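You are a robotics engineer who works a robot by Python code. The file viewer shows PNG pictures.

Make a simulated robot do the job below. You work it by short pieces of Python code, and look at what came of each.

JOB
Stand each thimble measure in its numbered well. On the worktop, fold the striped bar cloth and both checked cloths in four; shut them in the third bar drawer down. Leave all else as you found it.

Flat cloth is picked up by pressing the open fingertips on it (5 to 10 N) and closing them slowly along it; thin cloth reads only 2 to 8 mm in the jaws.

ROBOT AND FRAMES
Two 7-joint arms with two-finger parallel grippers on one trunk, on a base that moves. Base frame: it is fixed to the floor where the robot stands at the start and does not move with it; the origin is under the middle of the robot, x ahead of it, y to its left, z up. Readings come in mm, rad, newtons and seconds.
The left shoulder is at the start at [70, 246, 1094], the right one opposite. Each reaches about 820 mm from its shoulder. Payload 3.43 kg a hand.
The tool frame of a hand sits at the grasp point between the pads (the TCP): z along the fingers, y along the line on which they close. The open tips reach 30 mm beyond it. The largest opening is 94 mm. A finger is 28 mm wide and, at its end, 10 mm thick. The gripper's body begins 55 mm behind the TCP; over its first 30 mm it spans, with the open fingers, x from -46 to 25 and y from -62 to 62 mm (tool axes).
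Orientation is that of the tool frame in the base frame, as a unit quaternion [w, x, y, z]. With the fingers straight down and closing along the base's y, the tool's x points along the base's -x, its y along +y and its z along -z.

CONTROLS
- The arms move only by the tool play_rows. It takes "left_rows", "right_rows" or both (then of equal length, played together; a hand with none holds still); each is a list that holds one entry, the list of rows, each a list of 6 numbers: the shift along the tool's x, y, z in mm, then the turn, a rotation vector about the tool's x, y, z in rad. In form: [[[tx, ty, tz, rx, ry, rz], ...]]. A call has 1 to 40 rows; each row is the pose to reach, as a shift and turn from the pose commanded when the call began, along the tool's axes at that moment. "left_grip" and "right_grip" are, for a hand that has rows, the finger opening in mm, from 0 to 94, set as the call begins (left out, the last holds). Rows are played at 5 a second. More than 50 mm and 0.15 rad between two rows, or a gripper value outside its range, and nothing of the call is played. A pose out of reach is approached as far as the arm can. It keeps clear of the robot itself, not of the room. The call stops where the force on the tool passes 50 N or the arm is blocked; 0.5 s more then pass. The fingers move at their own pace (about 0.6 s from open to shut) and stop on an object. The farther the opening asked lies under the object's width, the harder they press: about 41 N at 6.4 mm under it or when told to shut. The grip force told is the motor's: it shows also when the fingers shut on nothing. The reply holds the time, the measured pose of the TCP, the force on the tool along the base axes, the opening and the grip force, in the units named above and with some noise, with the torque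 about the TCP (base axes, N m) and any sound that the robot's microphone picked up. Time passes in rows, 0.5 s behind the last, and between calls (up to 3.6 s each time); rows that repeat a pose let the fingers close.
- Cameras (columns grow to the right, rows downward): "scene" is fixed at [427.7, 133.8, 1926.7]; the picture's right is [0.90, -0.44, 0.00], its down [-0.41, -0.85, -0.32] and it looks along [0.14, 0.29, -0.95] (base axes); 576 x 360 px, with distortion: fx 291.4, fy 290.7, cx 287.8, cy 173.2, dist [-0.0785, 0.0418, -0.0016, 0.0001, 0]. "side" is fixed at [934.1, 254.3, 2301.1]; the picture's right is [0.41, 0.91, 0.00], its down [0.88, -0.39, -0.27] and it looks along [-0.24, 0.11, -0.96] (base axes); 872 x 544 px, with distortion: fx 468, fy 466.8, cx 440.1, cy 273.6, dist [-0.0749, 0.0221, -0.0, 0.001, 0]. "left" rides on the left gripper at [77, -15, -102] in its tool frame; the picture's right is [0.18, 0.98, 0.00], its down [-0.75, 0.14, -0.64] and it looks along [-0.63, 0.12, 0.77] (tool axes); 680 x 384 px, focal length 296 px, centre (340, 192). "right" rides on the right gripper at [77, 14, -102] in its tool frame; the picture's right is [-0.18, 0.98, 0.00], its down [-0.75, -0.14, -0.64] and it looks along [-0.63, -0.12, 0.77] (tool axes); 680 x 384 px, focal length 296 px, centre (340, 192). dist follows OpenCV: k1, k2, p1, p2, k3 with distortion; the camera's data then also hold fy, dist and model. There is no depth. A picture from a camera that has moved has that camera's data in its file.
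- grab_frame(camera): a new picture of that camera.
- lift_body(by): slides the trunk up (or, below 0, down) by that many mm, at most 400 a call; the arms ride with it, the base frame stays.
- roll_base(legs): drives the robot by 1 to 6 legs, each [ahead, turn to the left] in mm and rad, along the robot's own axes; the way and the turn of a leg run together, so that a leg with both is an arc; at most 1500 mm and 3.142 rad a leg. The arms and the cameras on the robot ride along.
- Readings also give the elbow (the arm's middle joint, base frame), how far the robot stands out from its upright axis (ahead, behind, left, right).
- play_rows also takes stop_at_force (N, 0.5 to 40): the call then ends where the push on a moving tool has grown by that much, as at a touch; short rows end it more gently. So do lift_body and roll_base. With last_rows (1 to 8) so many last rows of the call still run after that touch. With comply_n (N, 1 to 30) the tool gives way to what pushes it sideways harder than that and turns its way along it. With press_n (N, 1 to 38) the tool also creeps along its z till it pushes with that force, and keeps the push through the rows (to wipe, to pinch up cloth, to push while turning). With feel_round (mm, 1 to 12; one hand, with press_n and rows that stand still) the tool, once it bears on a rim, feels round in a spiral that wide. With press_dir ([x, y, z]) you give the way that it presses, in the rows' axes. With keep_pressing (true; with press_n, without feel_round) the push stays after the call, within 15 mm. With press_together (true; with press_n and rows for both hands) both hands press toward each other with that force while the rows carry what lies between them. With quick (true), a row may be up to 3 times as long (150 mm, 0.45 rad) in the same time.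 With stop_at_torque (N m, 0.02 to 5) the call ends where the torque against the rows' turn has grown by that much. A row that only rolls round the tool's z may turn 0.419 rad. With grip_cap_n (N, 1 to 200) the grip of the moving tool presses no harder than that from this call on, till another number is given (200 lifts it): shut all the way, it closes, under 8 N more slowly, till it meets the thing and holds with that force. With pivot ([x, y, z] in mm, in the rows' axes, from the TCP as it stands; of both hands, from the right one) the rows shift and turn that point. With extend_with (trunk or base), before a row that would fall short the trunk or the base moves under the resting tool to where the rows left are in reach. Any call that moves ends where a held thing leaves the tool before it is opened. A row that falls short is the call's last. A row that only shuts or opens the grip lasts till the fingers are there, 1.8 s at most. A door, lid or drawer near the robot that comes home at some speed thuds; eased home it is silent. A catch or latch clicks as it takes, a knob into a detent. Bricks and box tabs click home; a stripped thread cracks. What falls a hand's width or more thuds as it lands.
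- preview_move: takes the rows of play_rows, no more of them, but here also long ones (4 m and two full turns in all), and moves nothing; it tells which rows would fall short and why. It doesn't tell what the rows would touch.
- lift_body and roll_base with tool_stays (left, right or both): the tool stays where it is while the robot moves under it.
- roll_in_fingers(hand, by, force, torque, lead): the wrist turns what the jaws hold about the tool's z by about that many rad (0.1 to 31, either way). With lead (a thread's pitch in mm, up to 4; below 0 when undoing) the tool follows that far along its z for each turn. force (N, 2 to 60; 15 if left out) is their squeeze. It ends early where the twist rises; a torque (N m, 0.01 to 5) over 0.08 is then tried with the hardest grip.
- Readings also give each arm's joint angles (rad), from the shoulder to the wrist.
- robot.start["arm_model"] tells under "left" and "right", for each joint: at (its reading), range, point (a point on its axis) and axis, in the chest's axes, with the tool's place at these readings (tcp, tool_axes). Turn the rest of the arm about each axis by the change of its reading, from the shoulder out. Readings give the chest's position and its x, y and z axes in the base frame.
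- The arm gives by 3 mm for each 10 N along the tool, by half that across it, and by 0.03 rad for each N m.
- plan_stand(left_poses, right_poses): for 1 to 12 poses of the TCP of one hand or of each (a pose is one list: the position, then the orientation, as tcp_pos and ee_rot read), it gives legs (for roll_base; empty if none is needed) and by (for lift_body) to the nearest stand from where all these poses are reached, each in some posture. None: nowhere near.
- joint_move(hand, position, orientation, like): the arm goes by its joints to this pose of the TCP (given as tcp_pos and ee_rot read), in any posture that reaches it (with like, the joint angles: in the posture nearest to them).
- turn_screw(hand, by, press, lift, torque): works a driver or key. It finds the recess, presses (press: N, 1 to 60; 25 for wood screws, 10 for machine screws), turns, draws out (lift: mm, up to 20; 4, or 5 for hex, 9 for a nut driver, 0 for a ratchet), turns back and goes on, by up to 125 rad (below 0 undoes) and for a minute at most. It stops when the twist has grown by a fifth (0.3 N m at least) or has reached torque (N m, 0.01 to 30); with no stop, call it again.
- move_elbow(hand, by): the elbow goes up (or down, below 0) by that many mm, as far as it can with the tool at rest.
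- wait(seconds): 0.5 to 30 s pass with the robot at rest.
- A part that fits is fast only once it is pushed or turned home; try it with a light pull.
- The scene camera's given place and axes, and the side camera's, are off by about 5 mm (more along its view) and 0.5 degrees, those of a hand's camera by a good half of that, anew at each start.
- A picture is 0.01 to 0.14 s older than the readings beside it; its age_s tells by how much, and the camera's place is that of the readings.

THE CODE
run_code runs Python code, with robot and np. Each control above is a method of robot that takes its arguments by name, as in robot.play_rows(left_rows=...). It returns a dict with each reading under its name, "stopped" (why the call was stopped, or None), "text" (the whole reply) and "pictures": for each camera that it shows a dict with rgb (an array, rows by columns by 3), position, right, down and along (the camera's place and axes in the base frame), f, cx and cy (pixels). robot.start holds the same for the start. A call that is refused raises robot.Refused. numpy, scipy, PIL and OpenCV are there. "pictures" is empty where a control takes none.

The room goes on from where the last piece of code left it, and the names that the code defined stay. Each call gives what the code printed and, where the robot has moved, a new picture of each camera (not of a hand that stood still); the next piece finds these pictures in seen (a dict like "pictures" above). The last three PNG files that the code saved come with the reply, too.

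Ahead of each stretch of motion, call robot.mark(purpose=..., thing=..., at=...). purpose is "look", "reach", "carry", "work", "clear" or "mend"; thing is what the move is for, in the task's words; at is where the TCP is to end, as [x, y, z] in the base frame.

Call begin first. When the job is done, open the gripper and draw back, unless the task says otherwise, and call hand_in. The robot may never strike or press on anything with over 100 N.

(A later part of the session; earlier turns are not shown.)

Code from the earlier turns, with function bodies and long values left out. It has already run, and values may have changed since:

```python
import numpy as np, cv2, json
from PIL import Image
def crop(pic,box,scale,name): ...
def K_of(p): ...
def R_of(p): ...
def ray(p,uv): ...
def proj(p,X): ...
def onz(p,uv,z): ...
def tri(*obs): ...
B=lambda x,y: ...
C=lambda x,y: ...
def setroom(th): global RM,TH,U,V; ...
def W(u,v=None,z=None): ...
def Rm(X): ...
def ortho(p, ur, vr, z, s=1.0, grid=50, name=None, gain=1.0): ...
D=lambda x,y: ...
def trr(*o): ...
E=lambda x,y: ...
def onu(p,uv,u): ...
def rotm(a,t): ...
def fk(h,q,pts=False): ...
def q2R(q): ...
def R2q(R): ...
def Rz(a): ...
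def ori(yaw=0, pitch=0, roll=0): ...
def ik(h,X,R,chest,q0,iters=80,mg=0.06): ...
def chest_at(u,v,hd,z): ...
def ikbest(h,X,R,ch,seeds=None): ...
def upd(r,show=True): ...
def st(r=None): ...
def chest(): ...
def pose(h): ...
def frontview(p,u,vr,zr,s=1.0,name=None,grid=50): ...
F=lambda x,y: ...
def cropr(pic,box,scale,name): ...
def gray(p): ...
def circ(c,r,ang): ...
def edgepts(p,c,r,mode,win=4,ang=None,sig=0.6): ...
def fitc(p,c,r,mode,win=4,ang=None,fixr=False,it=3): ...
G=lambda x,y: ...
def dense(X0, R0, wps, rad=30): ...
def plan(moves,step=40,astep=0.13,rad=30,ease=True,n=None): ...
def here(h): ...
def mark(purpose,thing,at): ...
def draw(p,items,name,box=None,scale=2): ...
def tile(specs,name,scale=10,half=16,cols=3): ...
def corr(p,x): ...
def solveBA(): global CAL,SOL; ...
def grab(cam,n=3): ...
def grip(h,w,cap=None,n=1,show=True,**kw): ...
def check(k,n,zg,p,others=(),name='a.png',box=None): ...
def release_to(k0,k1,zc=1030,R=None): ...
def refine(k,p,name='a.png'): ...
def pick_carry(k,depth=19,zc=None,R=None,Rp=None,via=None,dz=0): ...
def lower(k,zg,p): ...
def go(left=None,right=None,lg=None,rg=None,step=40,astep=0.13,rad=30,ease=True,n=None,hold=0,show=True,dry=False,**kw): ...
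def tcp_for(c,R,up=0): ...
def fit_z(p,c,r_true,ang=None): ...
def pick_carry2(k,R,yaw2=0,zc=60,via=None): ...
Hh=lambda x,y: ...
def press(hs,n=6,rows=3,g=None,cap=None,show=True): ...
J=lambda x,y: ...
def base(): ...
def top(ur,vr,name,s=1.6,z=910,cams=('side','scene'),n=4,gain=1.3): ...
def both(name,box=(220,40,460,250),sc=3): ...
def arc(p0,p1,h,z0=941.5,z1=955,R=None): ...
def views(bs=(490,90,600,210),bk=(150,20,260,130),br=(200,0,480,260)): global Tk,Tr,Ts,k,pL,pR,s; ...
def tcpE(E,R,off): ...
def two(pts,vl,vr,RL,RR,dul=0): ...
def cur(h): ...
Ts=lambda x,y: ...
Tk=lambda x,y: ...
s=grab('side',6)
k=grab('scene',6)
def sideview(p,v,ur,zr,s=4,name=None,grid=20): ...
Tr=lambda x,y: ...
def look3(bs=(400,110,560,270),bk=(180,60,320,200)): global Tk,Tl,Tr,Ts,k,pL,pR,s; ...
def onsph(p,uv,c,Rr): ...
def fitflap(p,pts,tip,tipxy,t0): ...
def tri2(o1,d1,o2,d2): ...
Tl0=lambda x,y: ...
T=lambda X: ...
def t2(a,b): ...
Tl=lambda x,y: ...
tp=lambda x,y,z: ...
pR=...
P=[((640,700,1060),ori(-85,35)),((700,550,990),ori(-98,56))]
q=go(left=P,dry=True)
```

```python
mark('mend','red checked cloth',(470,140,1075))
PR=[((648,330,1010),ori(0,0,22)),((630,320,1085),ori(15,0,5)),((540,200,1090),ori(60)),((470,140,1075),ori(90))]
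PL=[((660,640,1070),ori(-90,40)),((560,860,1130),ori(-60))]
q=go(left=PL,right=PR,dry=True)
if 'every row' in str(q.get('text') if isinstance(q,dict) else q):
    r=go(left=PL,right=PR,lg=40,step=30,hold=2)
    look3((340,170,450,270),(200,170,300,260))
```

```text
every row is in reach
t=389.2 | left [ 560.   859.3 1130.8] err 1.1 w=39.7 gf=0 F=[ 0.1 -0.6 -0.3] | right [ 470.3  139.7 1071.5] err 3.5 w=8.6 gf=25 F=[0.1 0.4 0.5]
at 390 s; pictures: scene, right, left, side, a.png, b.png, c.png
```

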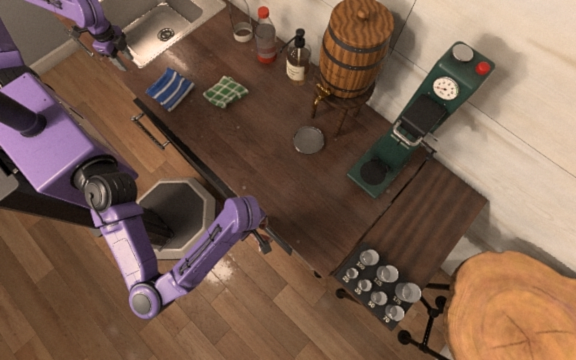

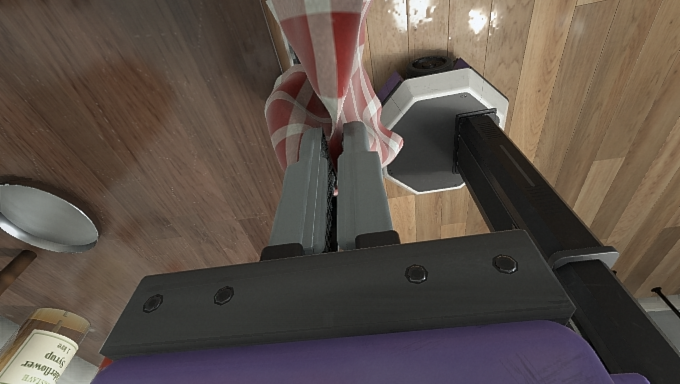

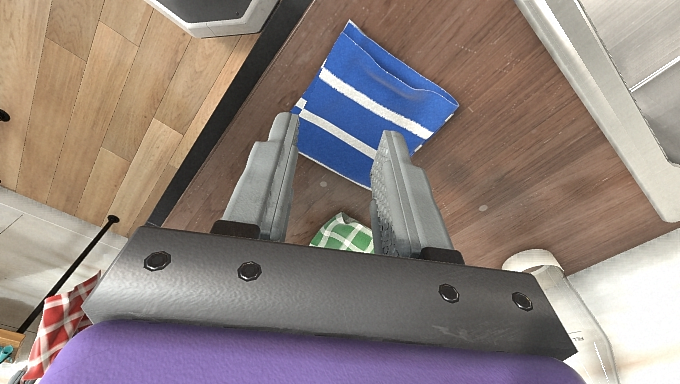

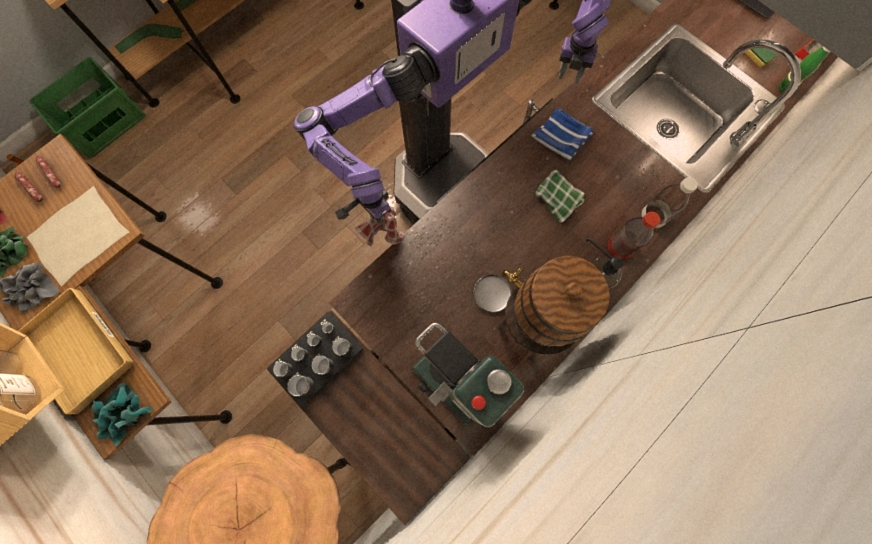

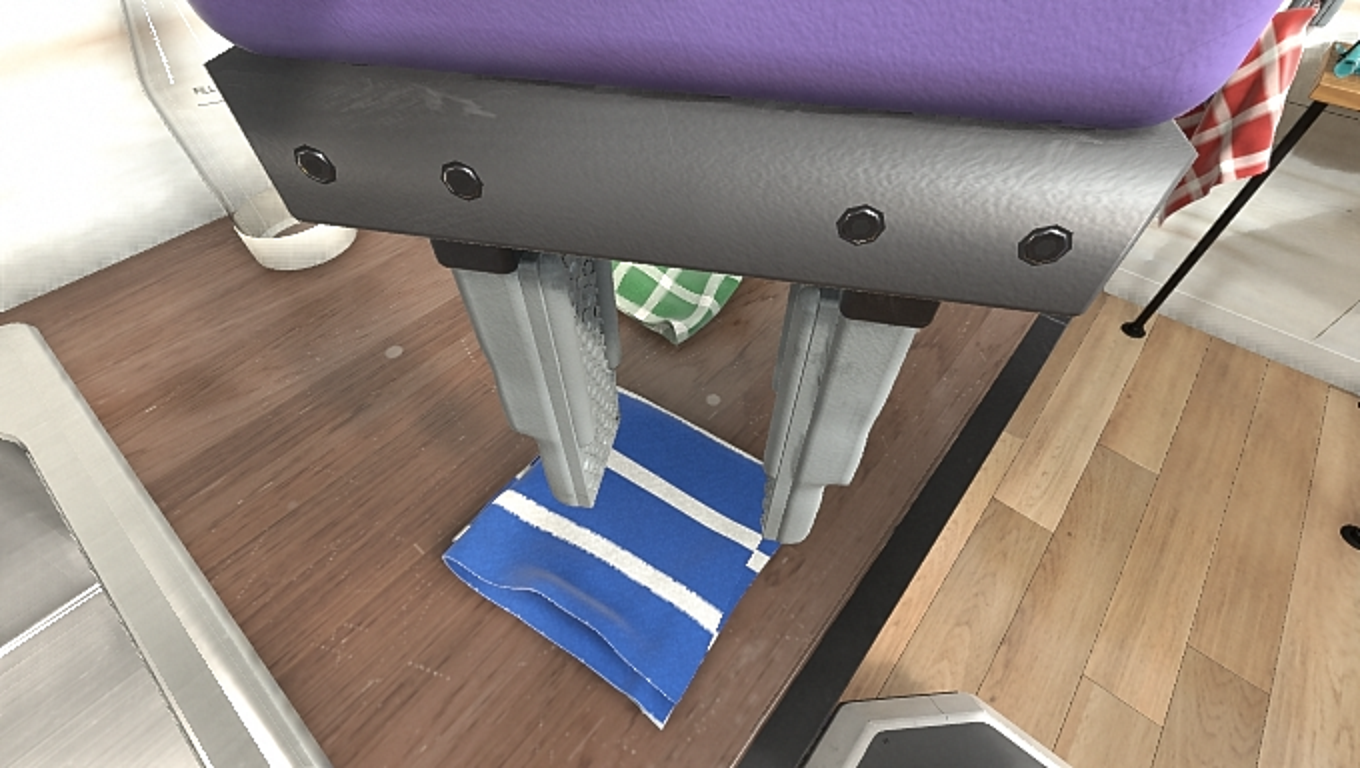

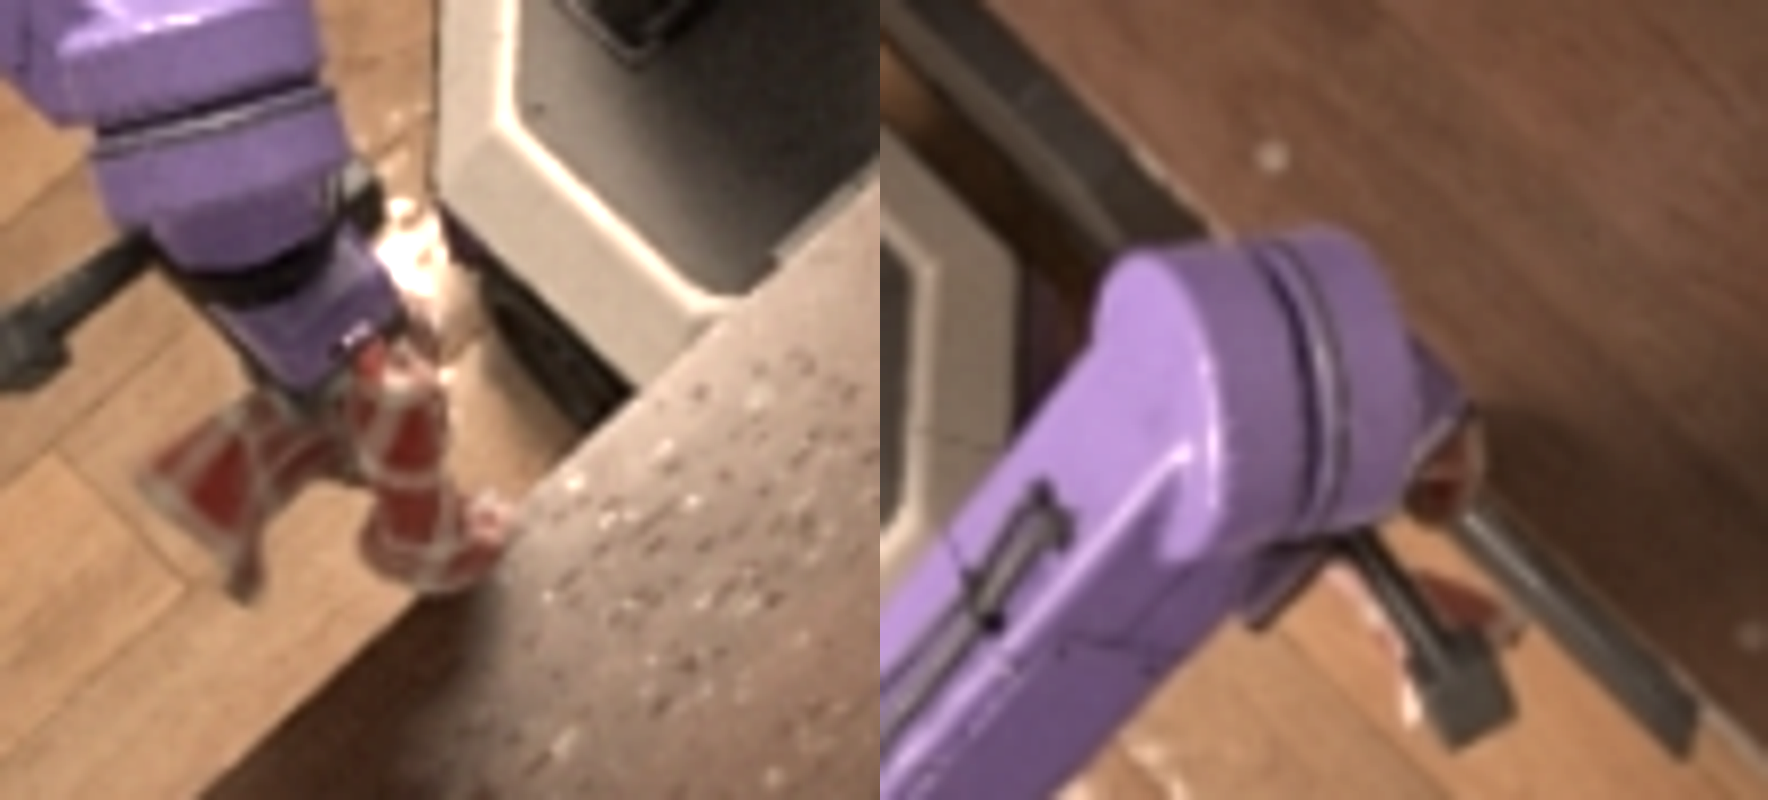

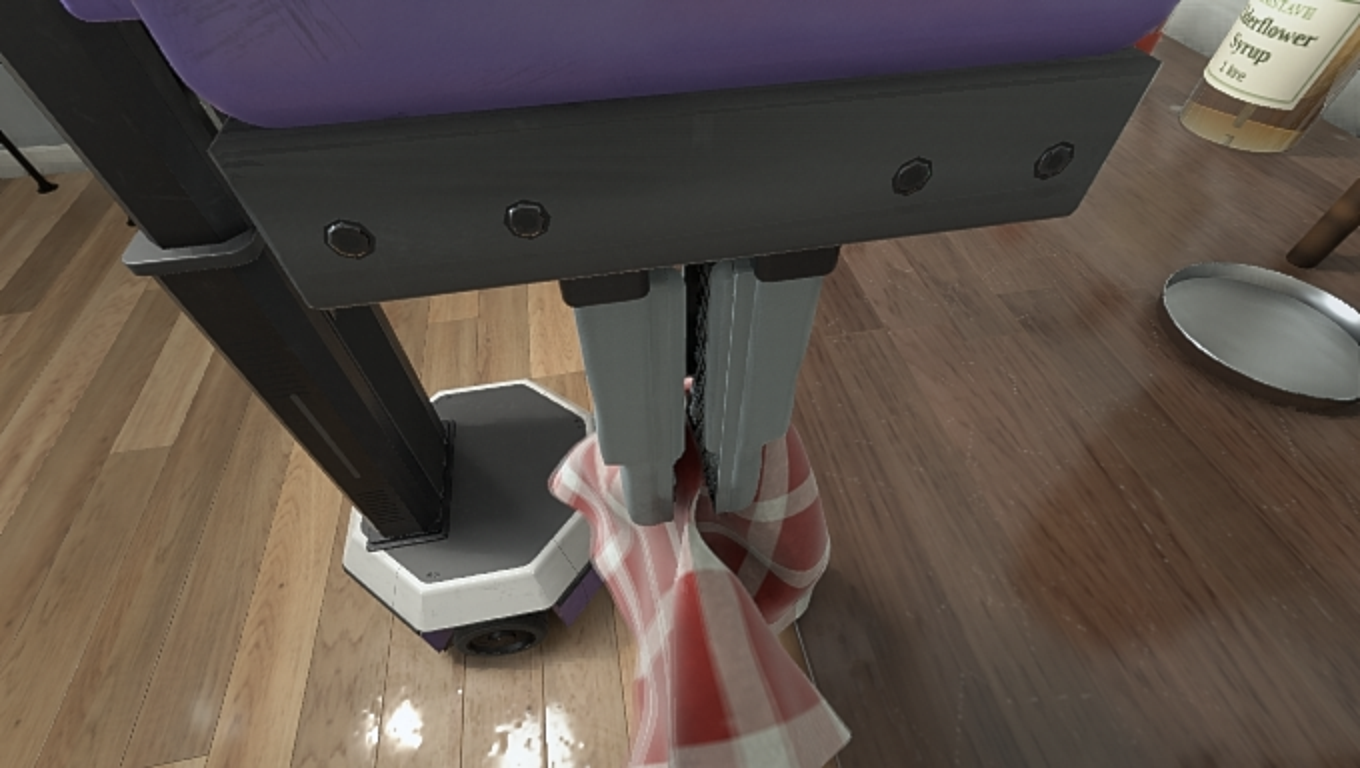

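```python
pR=grab('right',1);s=grab('side',1);k=grab('scene',1);pL=grab('left',1)
br=(240,0,430,200)
cropr(pR,br,5,'a.png');Tr=lambda x,y:(br[2]-x/5-.5,br[3]-y/5-.5)
bs=(345,190,415,260)
Image.fromarray(np.clip(np.array(Image.fromarray(s['rgb']).crop(bs).resize((980,980),Image.BICUBIC))*1.4,0,255).astype(np.uint8)).save('b.png');Ts=lambda x,y:(bs[0]+x/14-.5,bs[1]+y/14-.5)
cropr(pL,(0,250,140,384),7,'c.png')
```

```text
at 391 s; pictures: a.png, b.png, c.png
```

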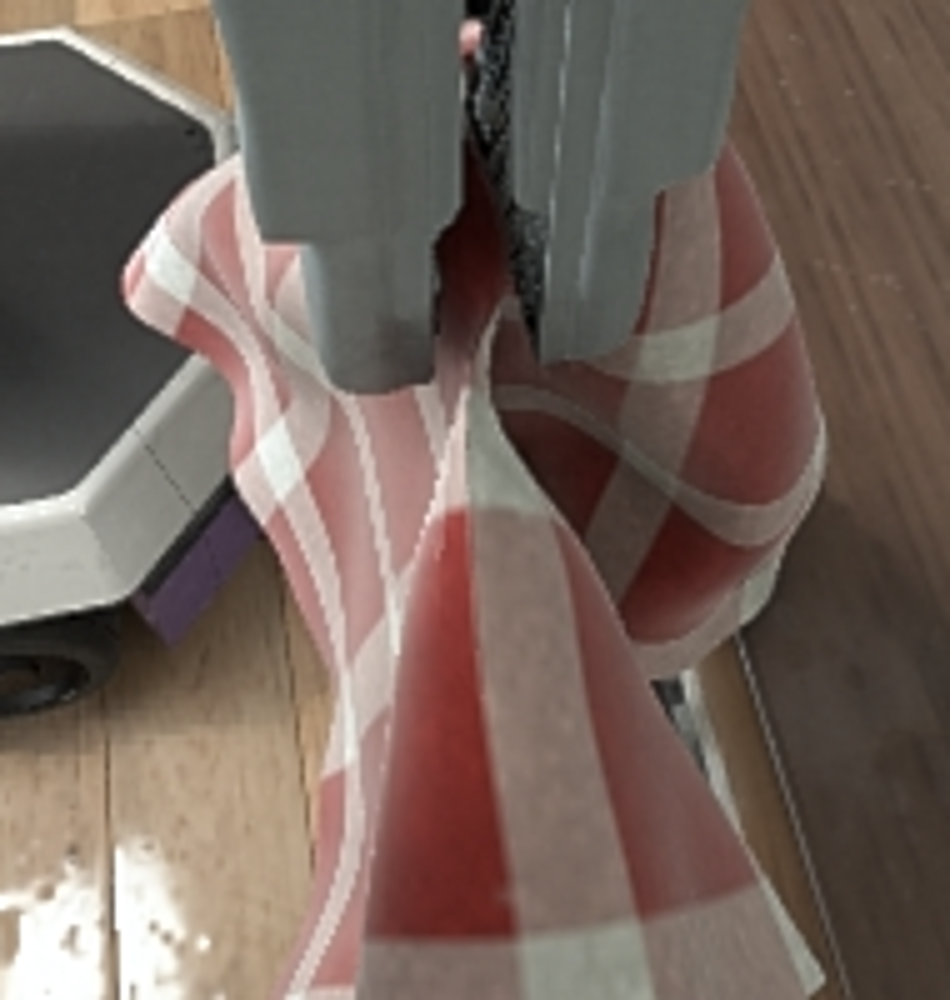

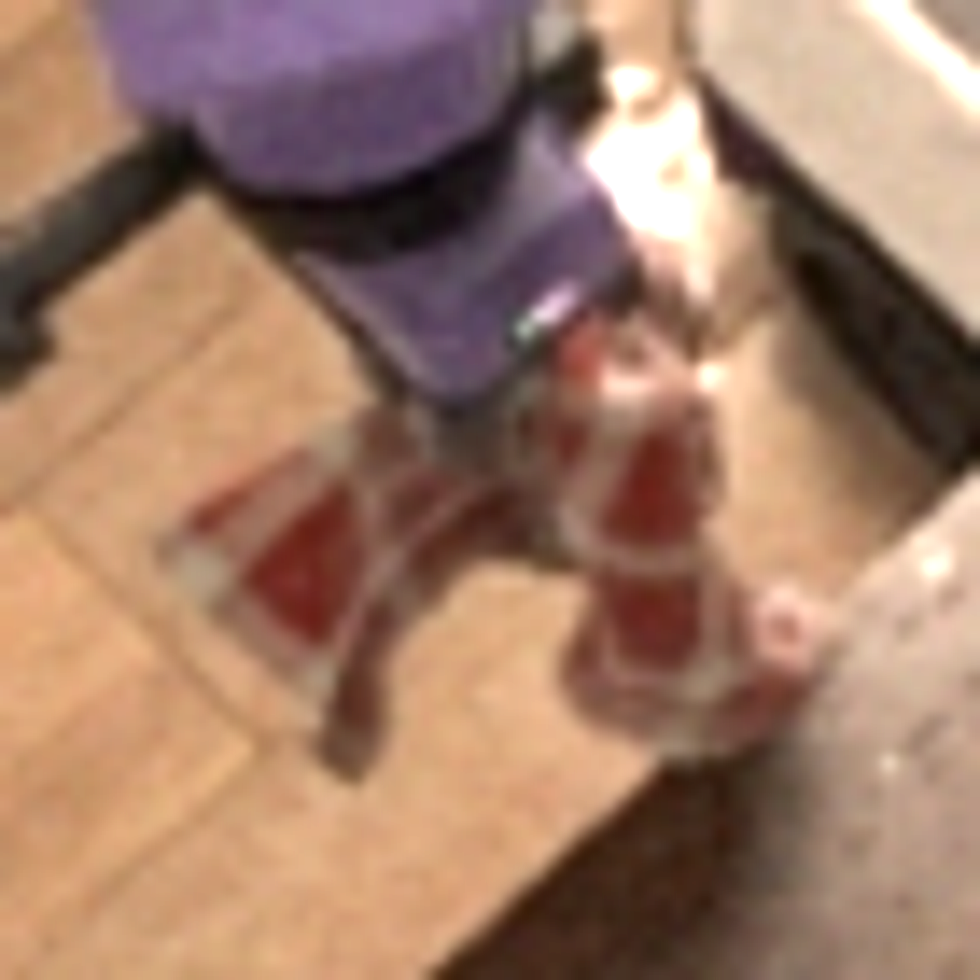

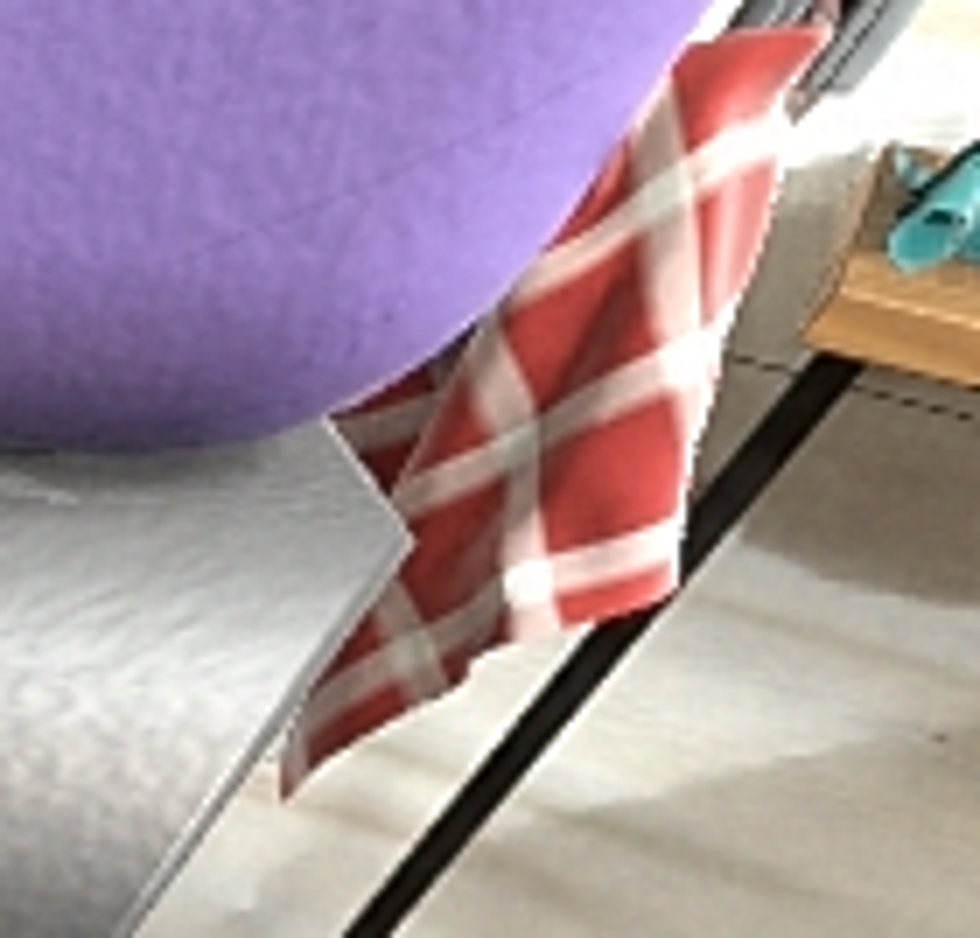

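```python
mark('mend','red checked cloth',(672,122,956))
P=[((448,185,1050),ori(90,0,3)),((448,185,972),ori(90,0,12)),((520,170,963),ori(90,0,30)),((600,145,958),ori(90,0,32)),((672,122,957),ori(90,0,32))]
q=go(right=P,dry=True)
if 'every row' in str(q.get('text') if isinstance(q,dict) else q):
    r=go(right=P,step=15,rad=20)
    pR=grab('right',2);Image.fromarray(np.ascontiguousarray(pR['rgb'][::-1,::-1])).resize((1360,768),Image.BICUBIC).save('a.png')
    top((480,760),(0,280),'b.png',2.8,910);
```

```text
every row is in reach
t=396.1 | right [671.7 121.4 953.3] err 3.8 w=8.6 gf=24 F=[-0.8 -0.5  1.3]
at 397 s; pictures: scene, right, side, a.png, b.png
```

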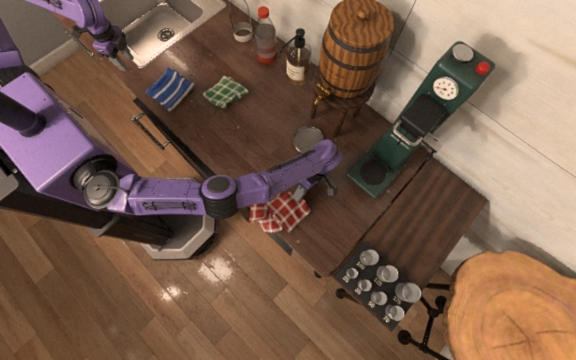

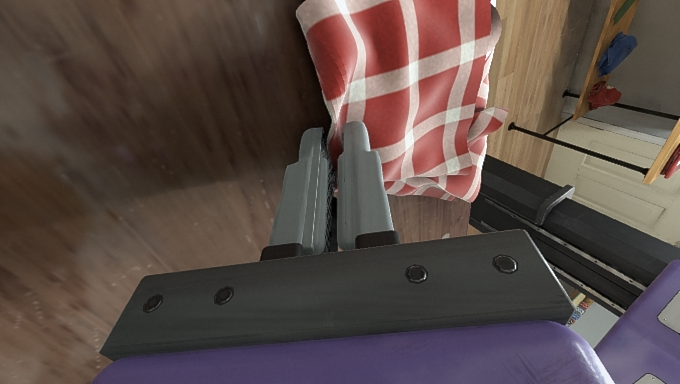

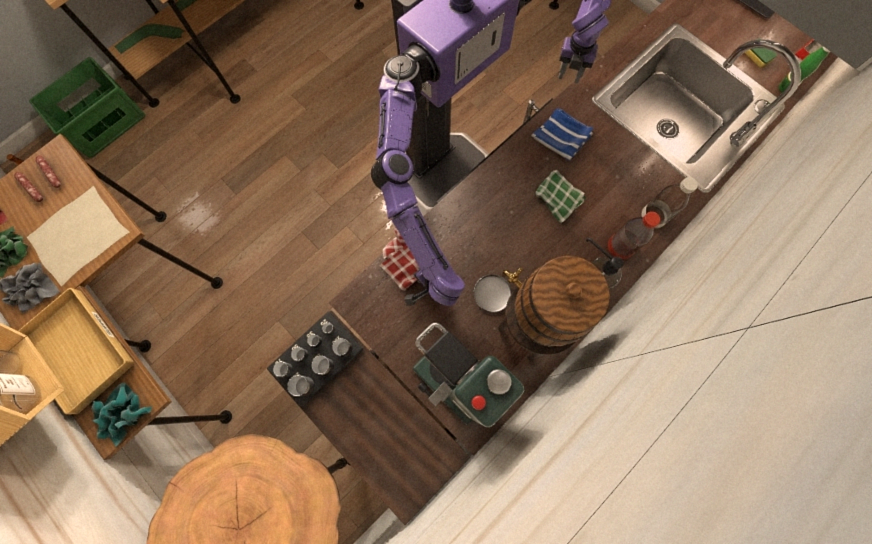

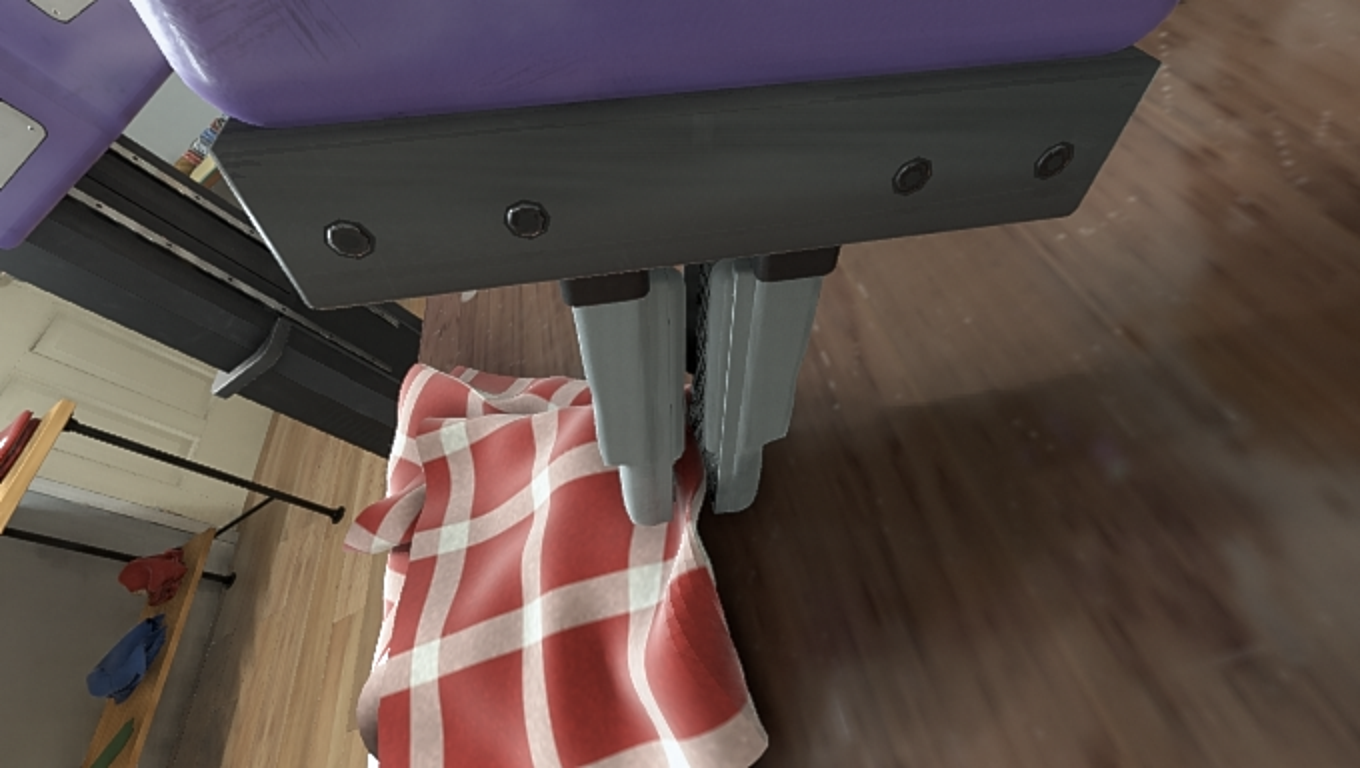

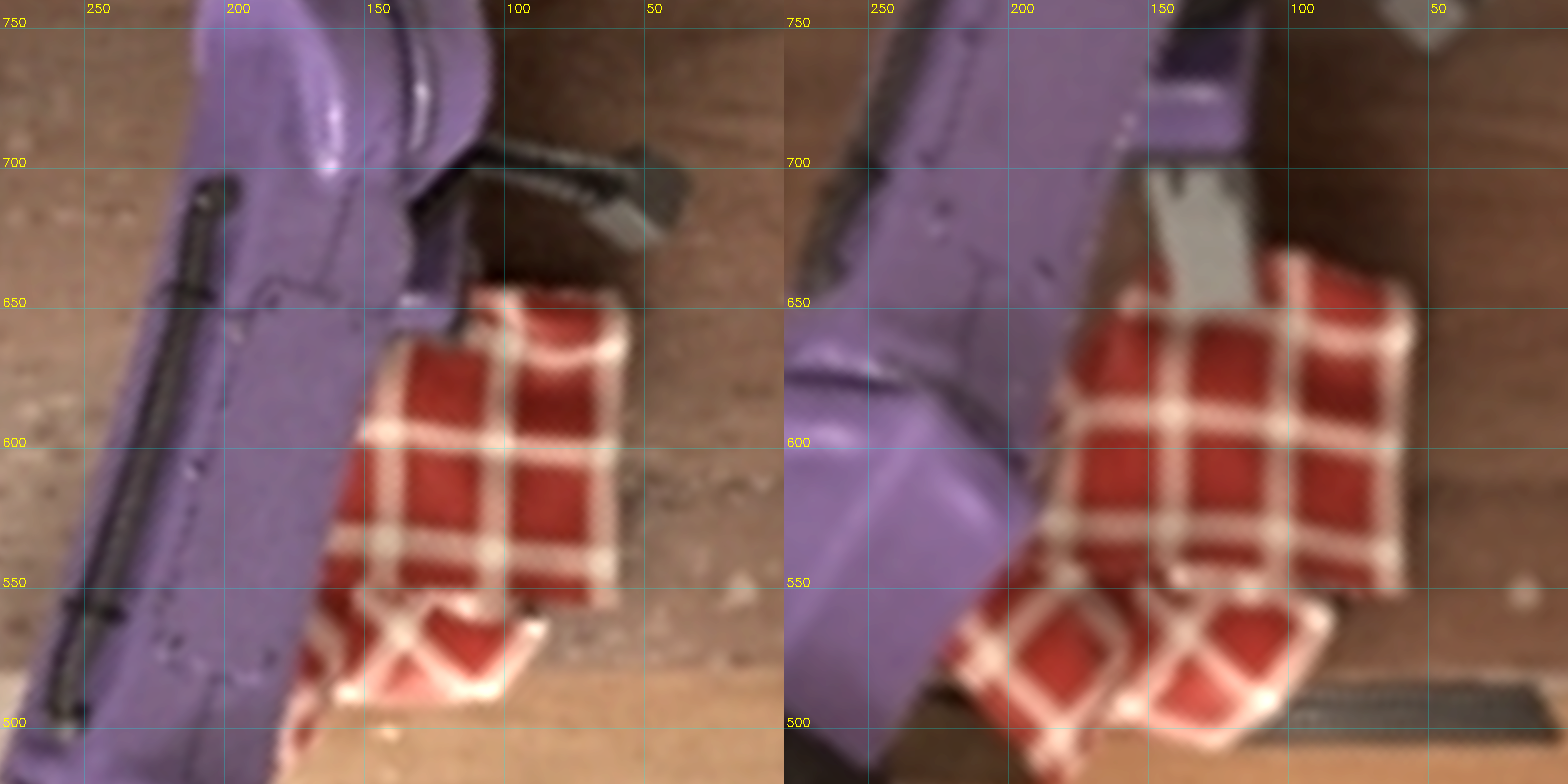

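```python
mark('mend','red checked cloth',(630,380,1215))
PR=[((680,150,1020),ori(90,0,18)),((660,260,1170),ori(90,0,3)),((630,380,1215),ori(90))]
PL=[((610,780,1100),ori(-75,45)),((630,640,1025),ori(-90,68))]
q=go(left=PL,right=PR,dry=True)
if 'every row' in str(q.get('text') if isinstance(q,dict) else q):
    r=go(left=PL,right=PR,lg=60,step=20,rad=60,hold=3)
    r=robot.wait(seconds=2);upd(r,False)
    look3((430,140,540,250),(190,80,290,190))
    bl=(220,0,460,250)
    cropr(pL,bl,5,'a.png');Tl=lambda x,y:(460-x/5-.5,250-y/5-.5)
```

```text
every row is in reach
t=402.0 | left [ 629.9  639.9 1025.4] err 0.4 w=59.5 gf=0 F=[-0.4 -0.1 -1.9] | right [ 630.8  379.5 1210.9] err 4.2 w=8.6 gf=25 F=[0.4 0.1 0. ]
at 404 s; pictures: scene, right, left, side, b.png, c.png, a.png
```

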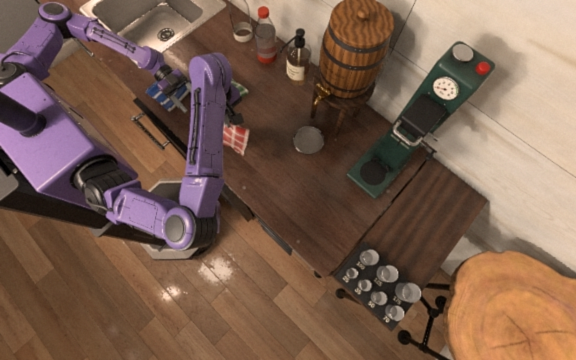

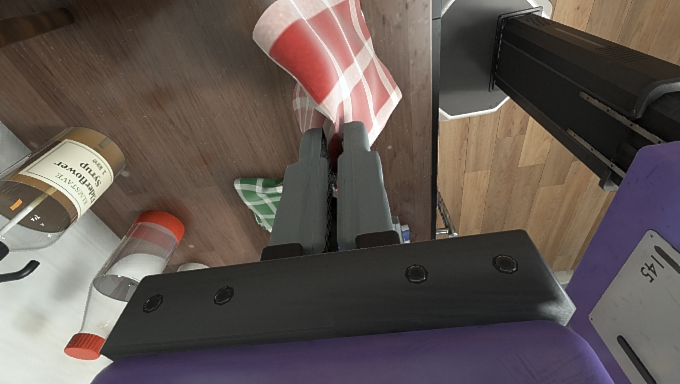

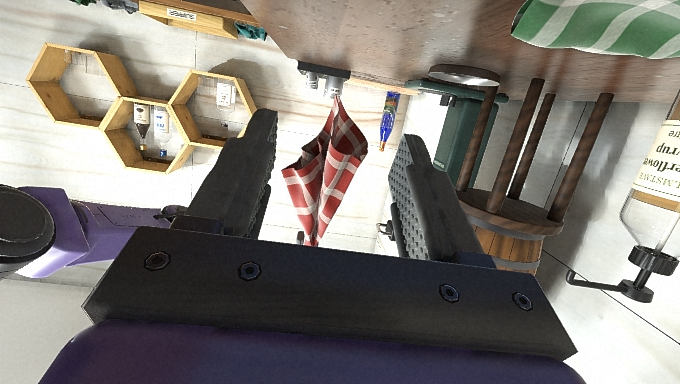

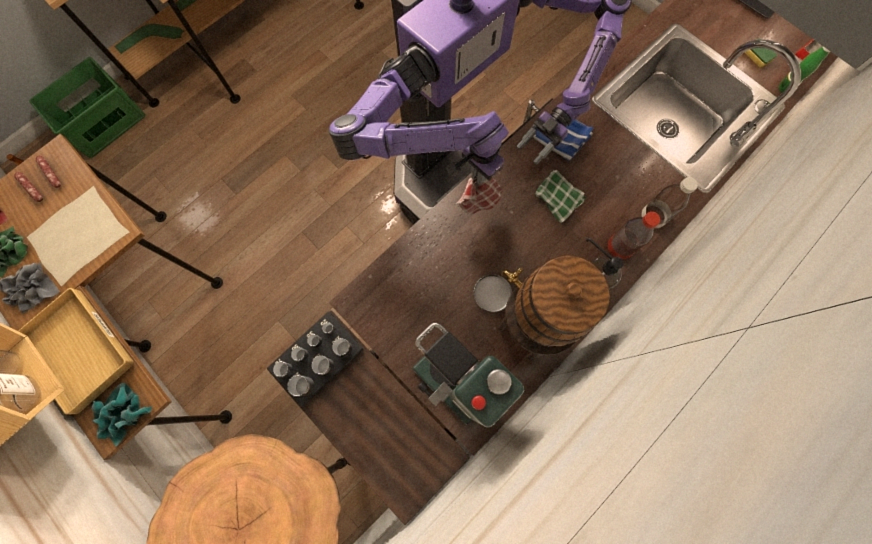

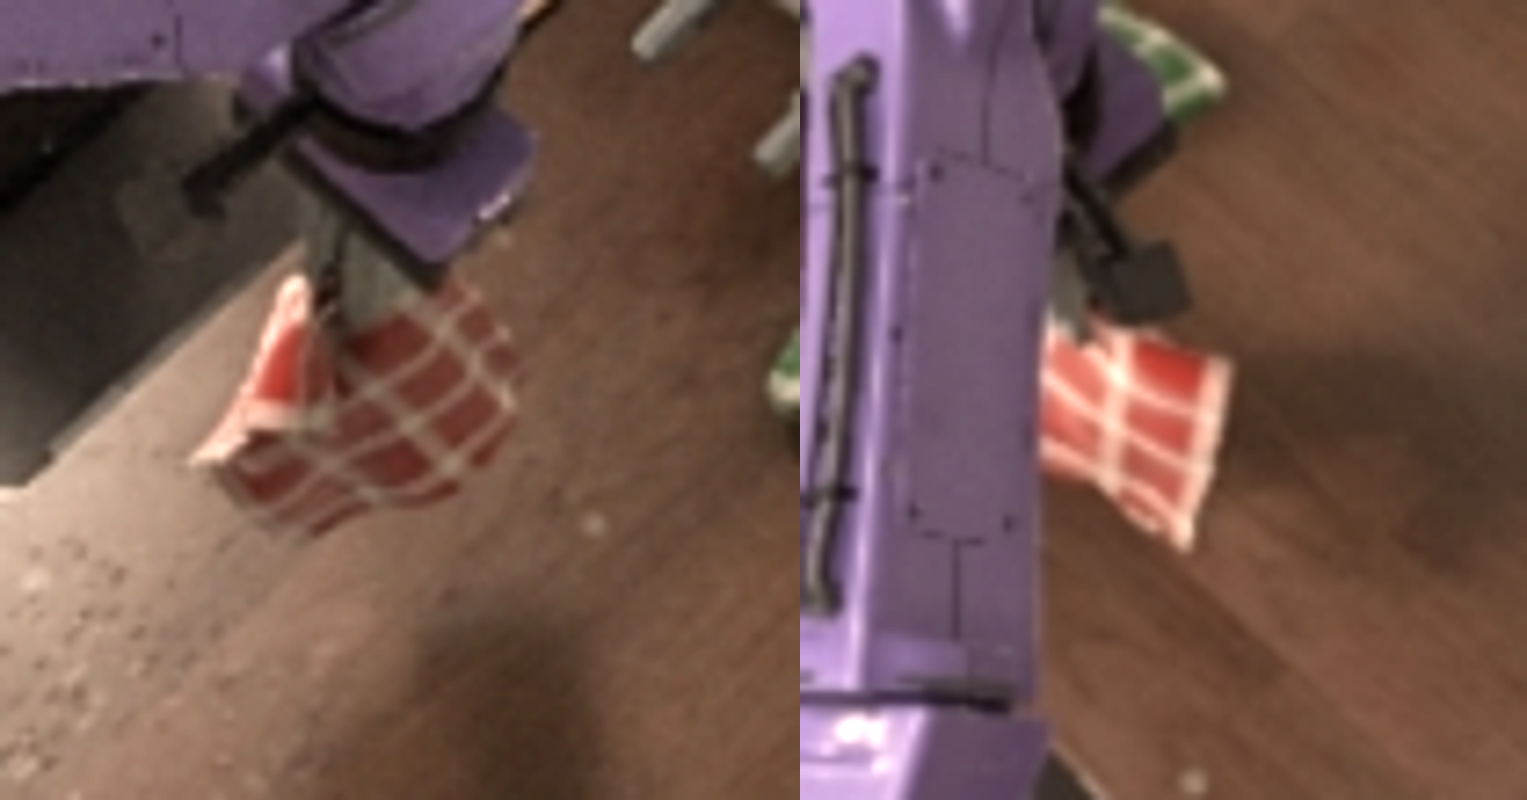

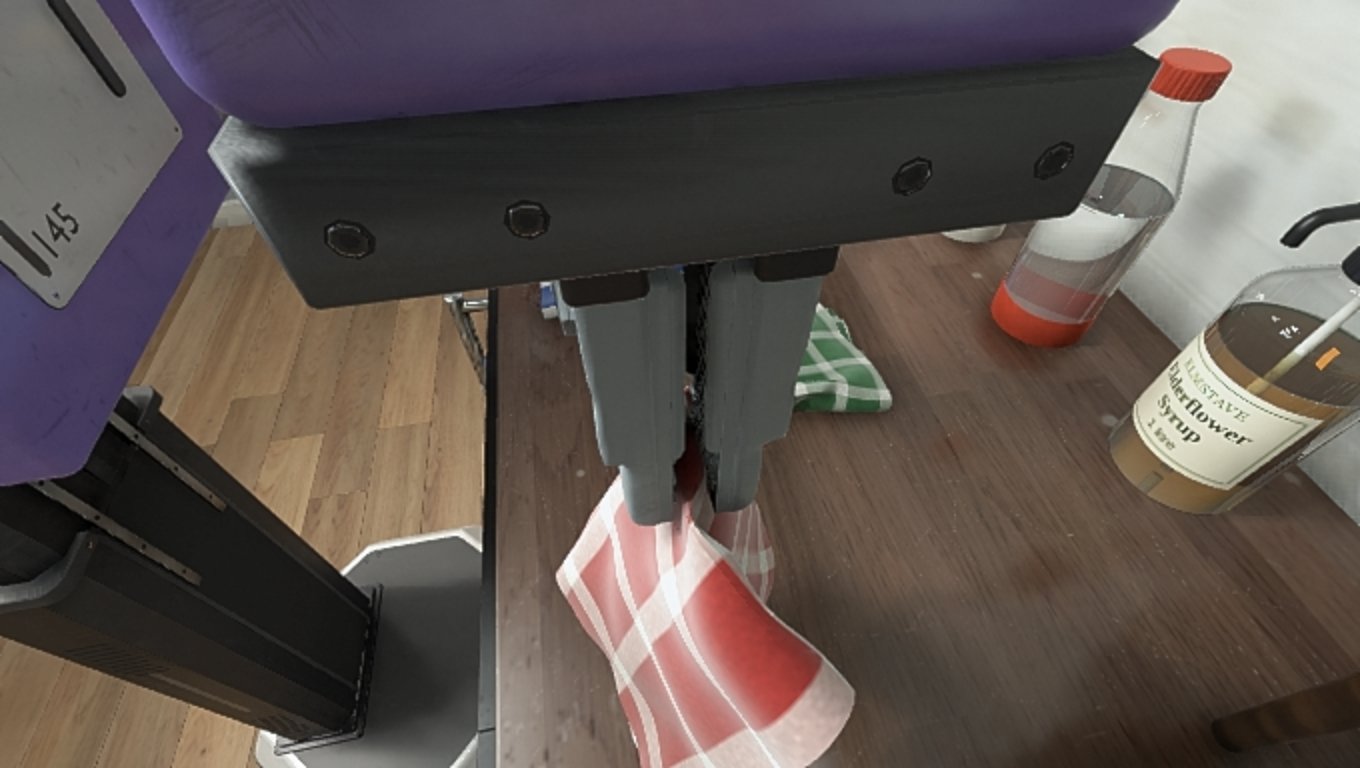

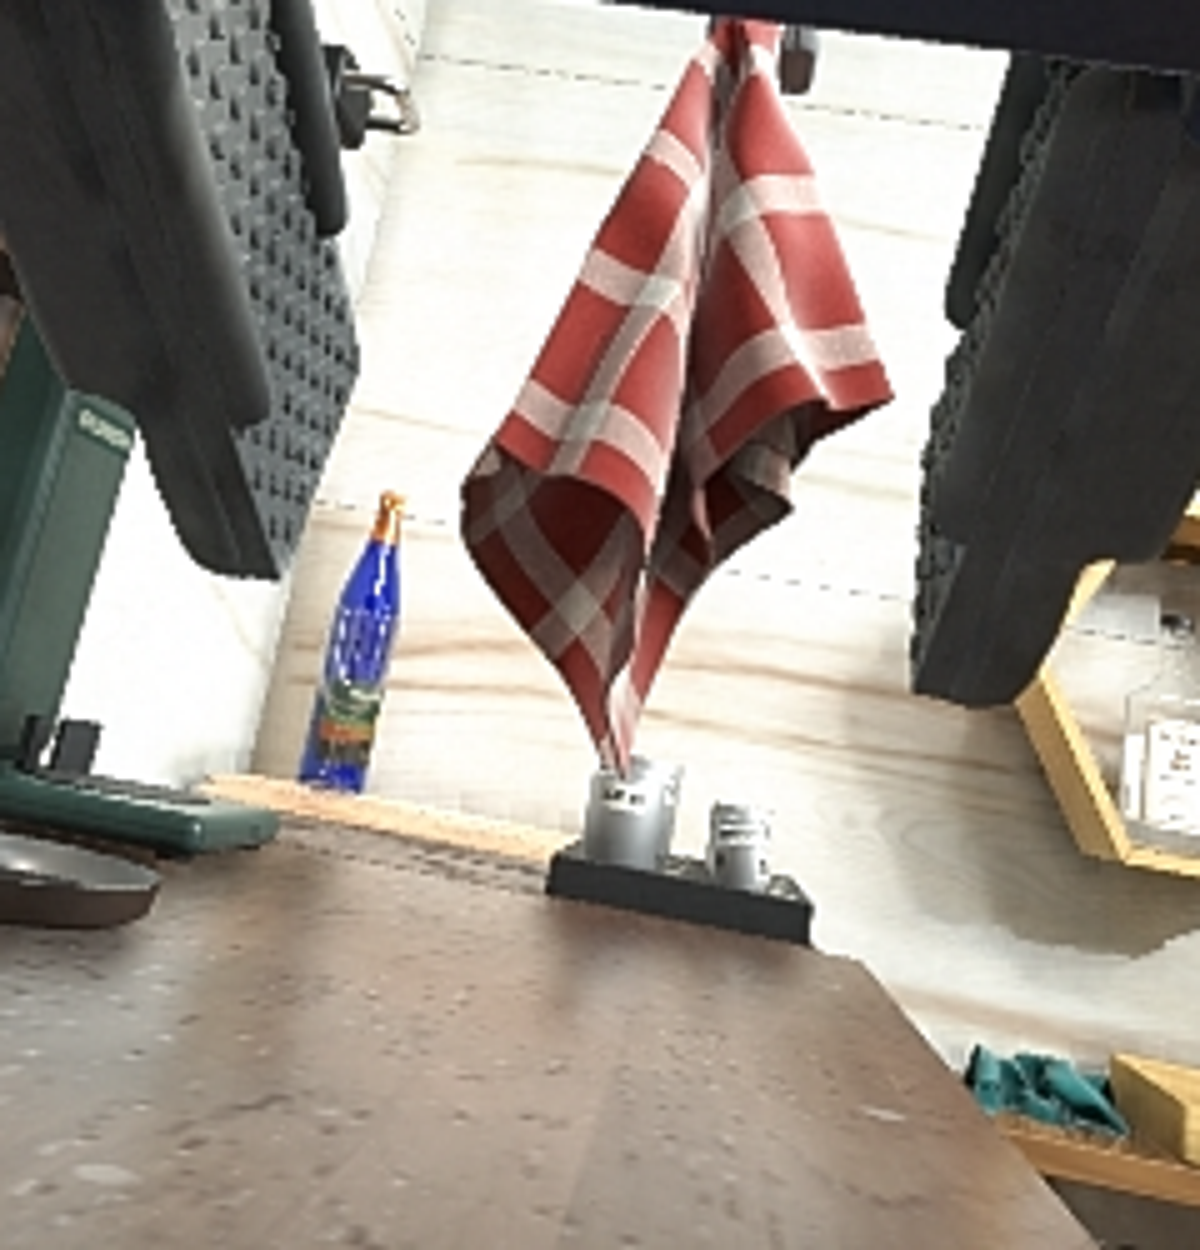

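```python
print('corner',trr((s,Ts(195,462)),(k,Tk(1186,548))))
print('ridge end',trr((s,Ts(292,430)),(k,Tk(1225,362)),(pR,Tr(850,700))),trr((k,Tk(1225,362)),(pR,Tr(850,700))))
o=np.array(pL['position']);v=ray(pL,Tl(620,775));print([Rm(o+v*t).round(0).tolist() for t in (330,380,430)])
fr=[grab('left',1) for i in range(3)]
print([round(np.abs(a['rgb'].astype(float)-b['rgb'])[0:230,290:400].mean(),1) for a,b in zip(fr[:-1],fr[1:])])
s=grab('side',2);k=grab('scene',2);pL=grab('left',2)
bs=(448,165,512,225);bk=(205,110,265,165)
a=np.array(Image.fromarray(s['rgb']).crop(bs).resize((64*14,60*14),Image.BICUBIC));b=np.array(Image.fromarray(k['rgb']).crop(bk).resize((60*15,56*15),Image.BICUBIC))
Image.fromarray(np.clip(np.hstack([a,b])*1.3,0,255).astype(np.uint8)).save('b.png')
cropr(pL,(270,85,380,200),9,'a.png')
```

```text
corner (array([ 609. ,  322.5, 1066.8]), [2.4, 2.4])
ridge end (array([ 654.6,  323. , 1173.7]), [0.3, 0.4, 0.1]) (array([ 654.2,  322.9, 1175. ]), [0.1, 0.1])
[[635.0, 432.0, 989.0], [638.0, 382.0, 988.0], [641.0, 332.0, 988.0]]
[np.float64(3.5), np.float64(5.5)]
at 404 s; pictures: b.png, a.png
```

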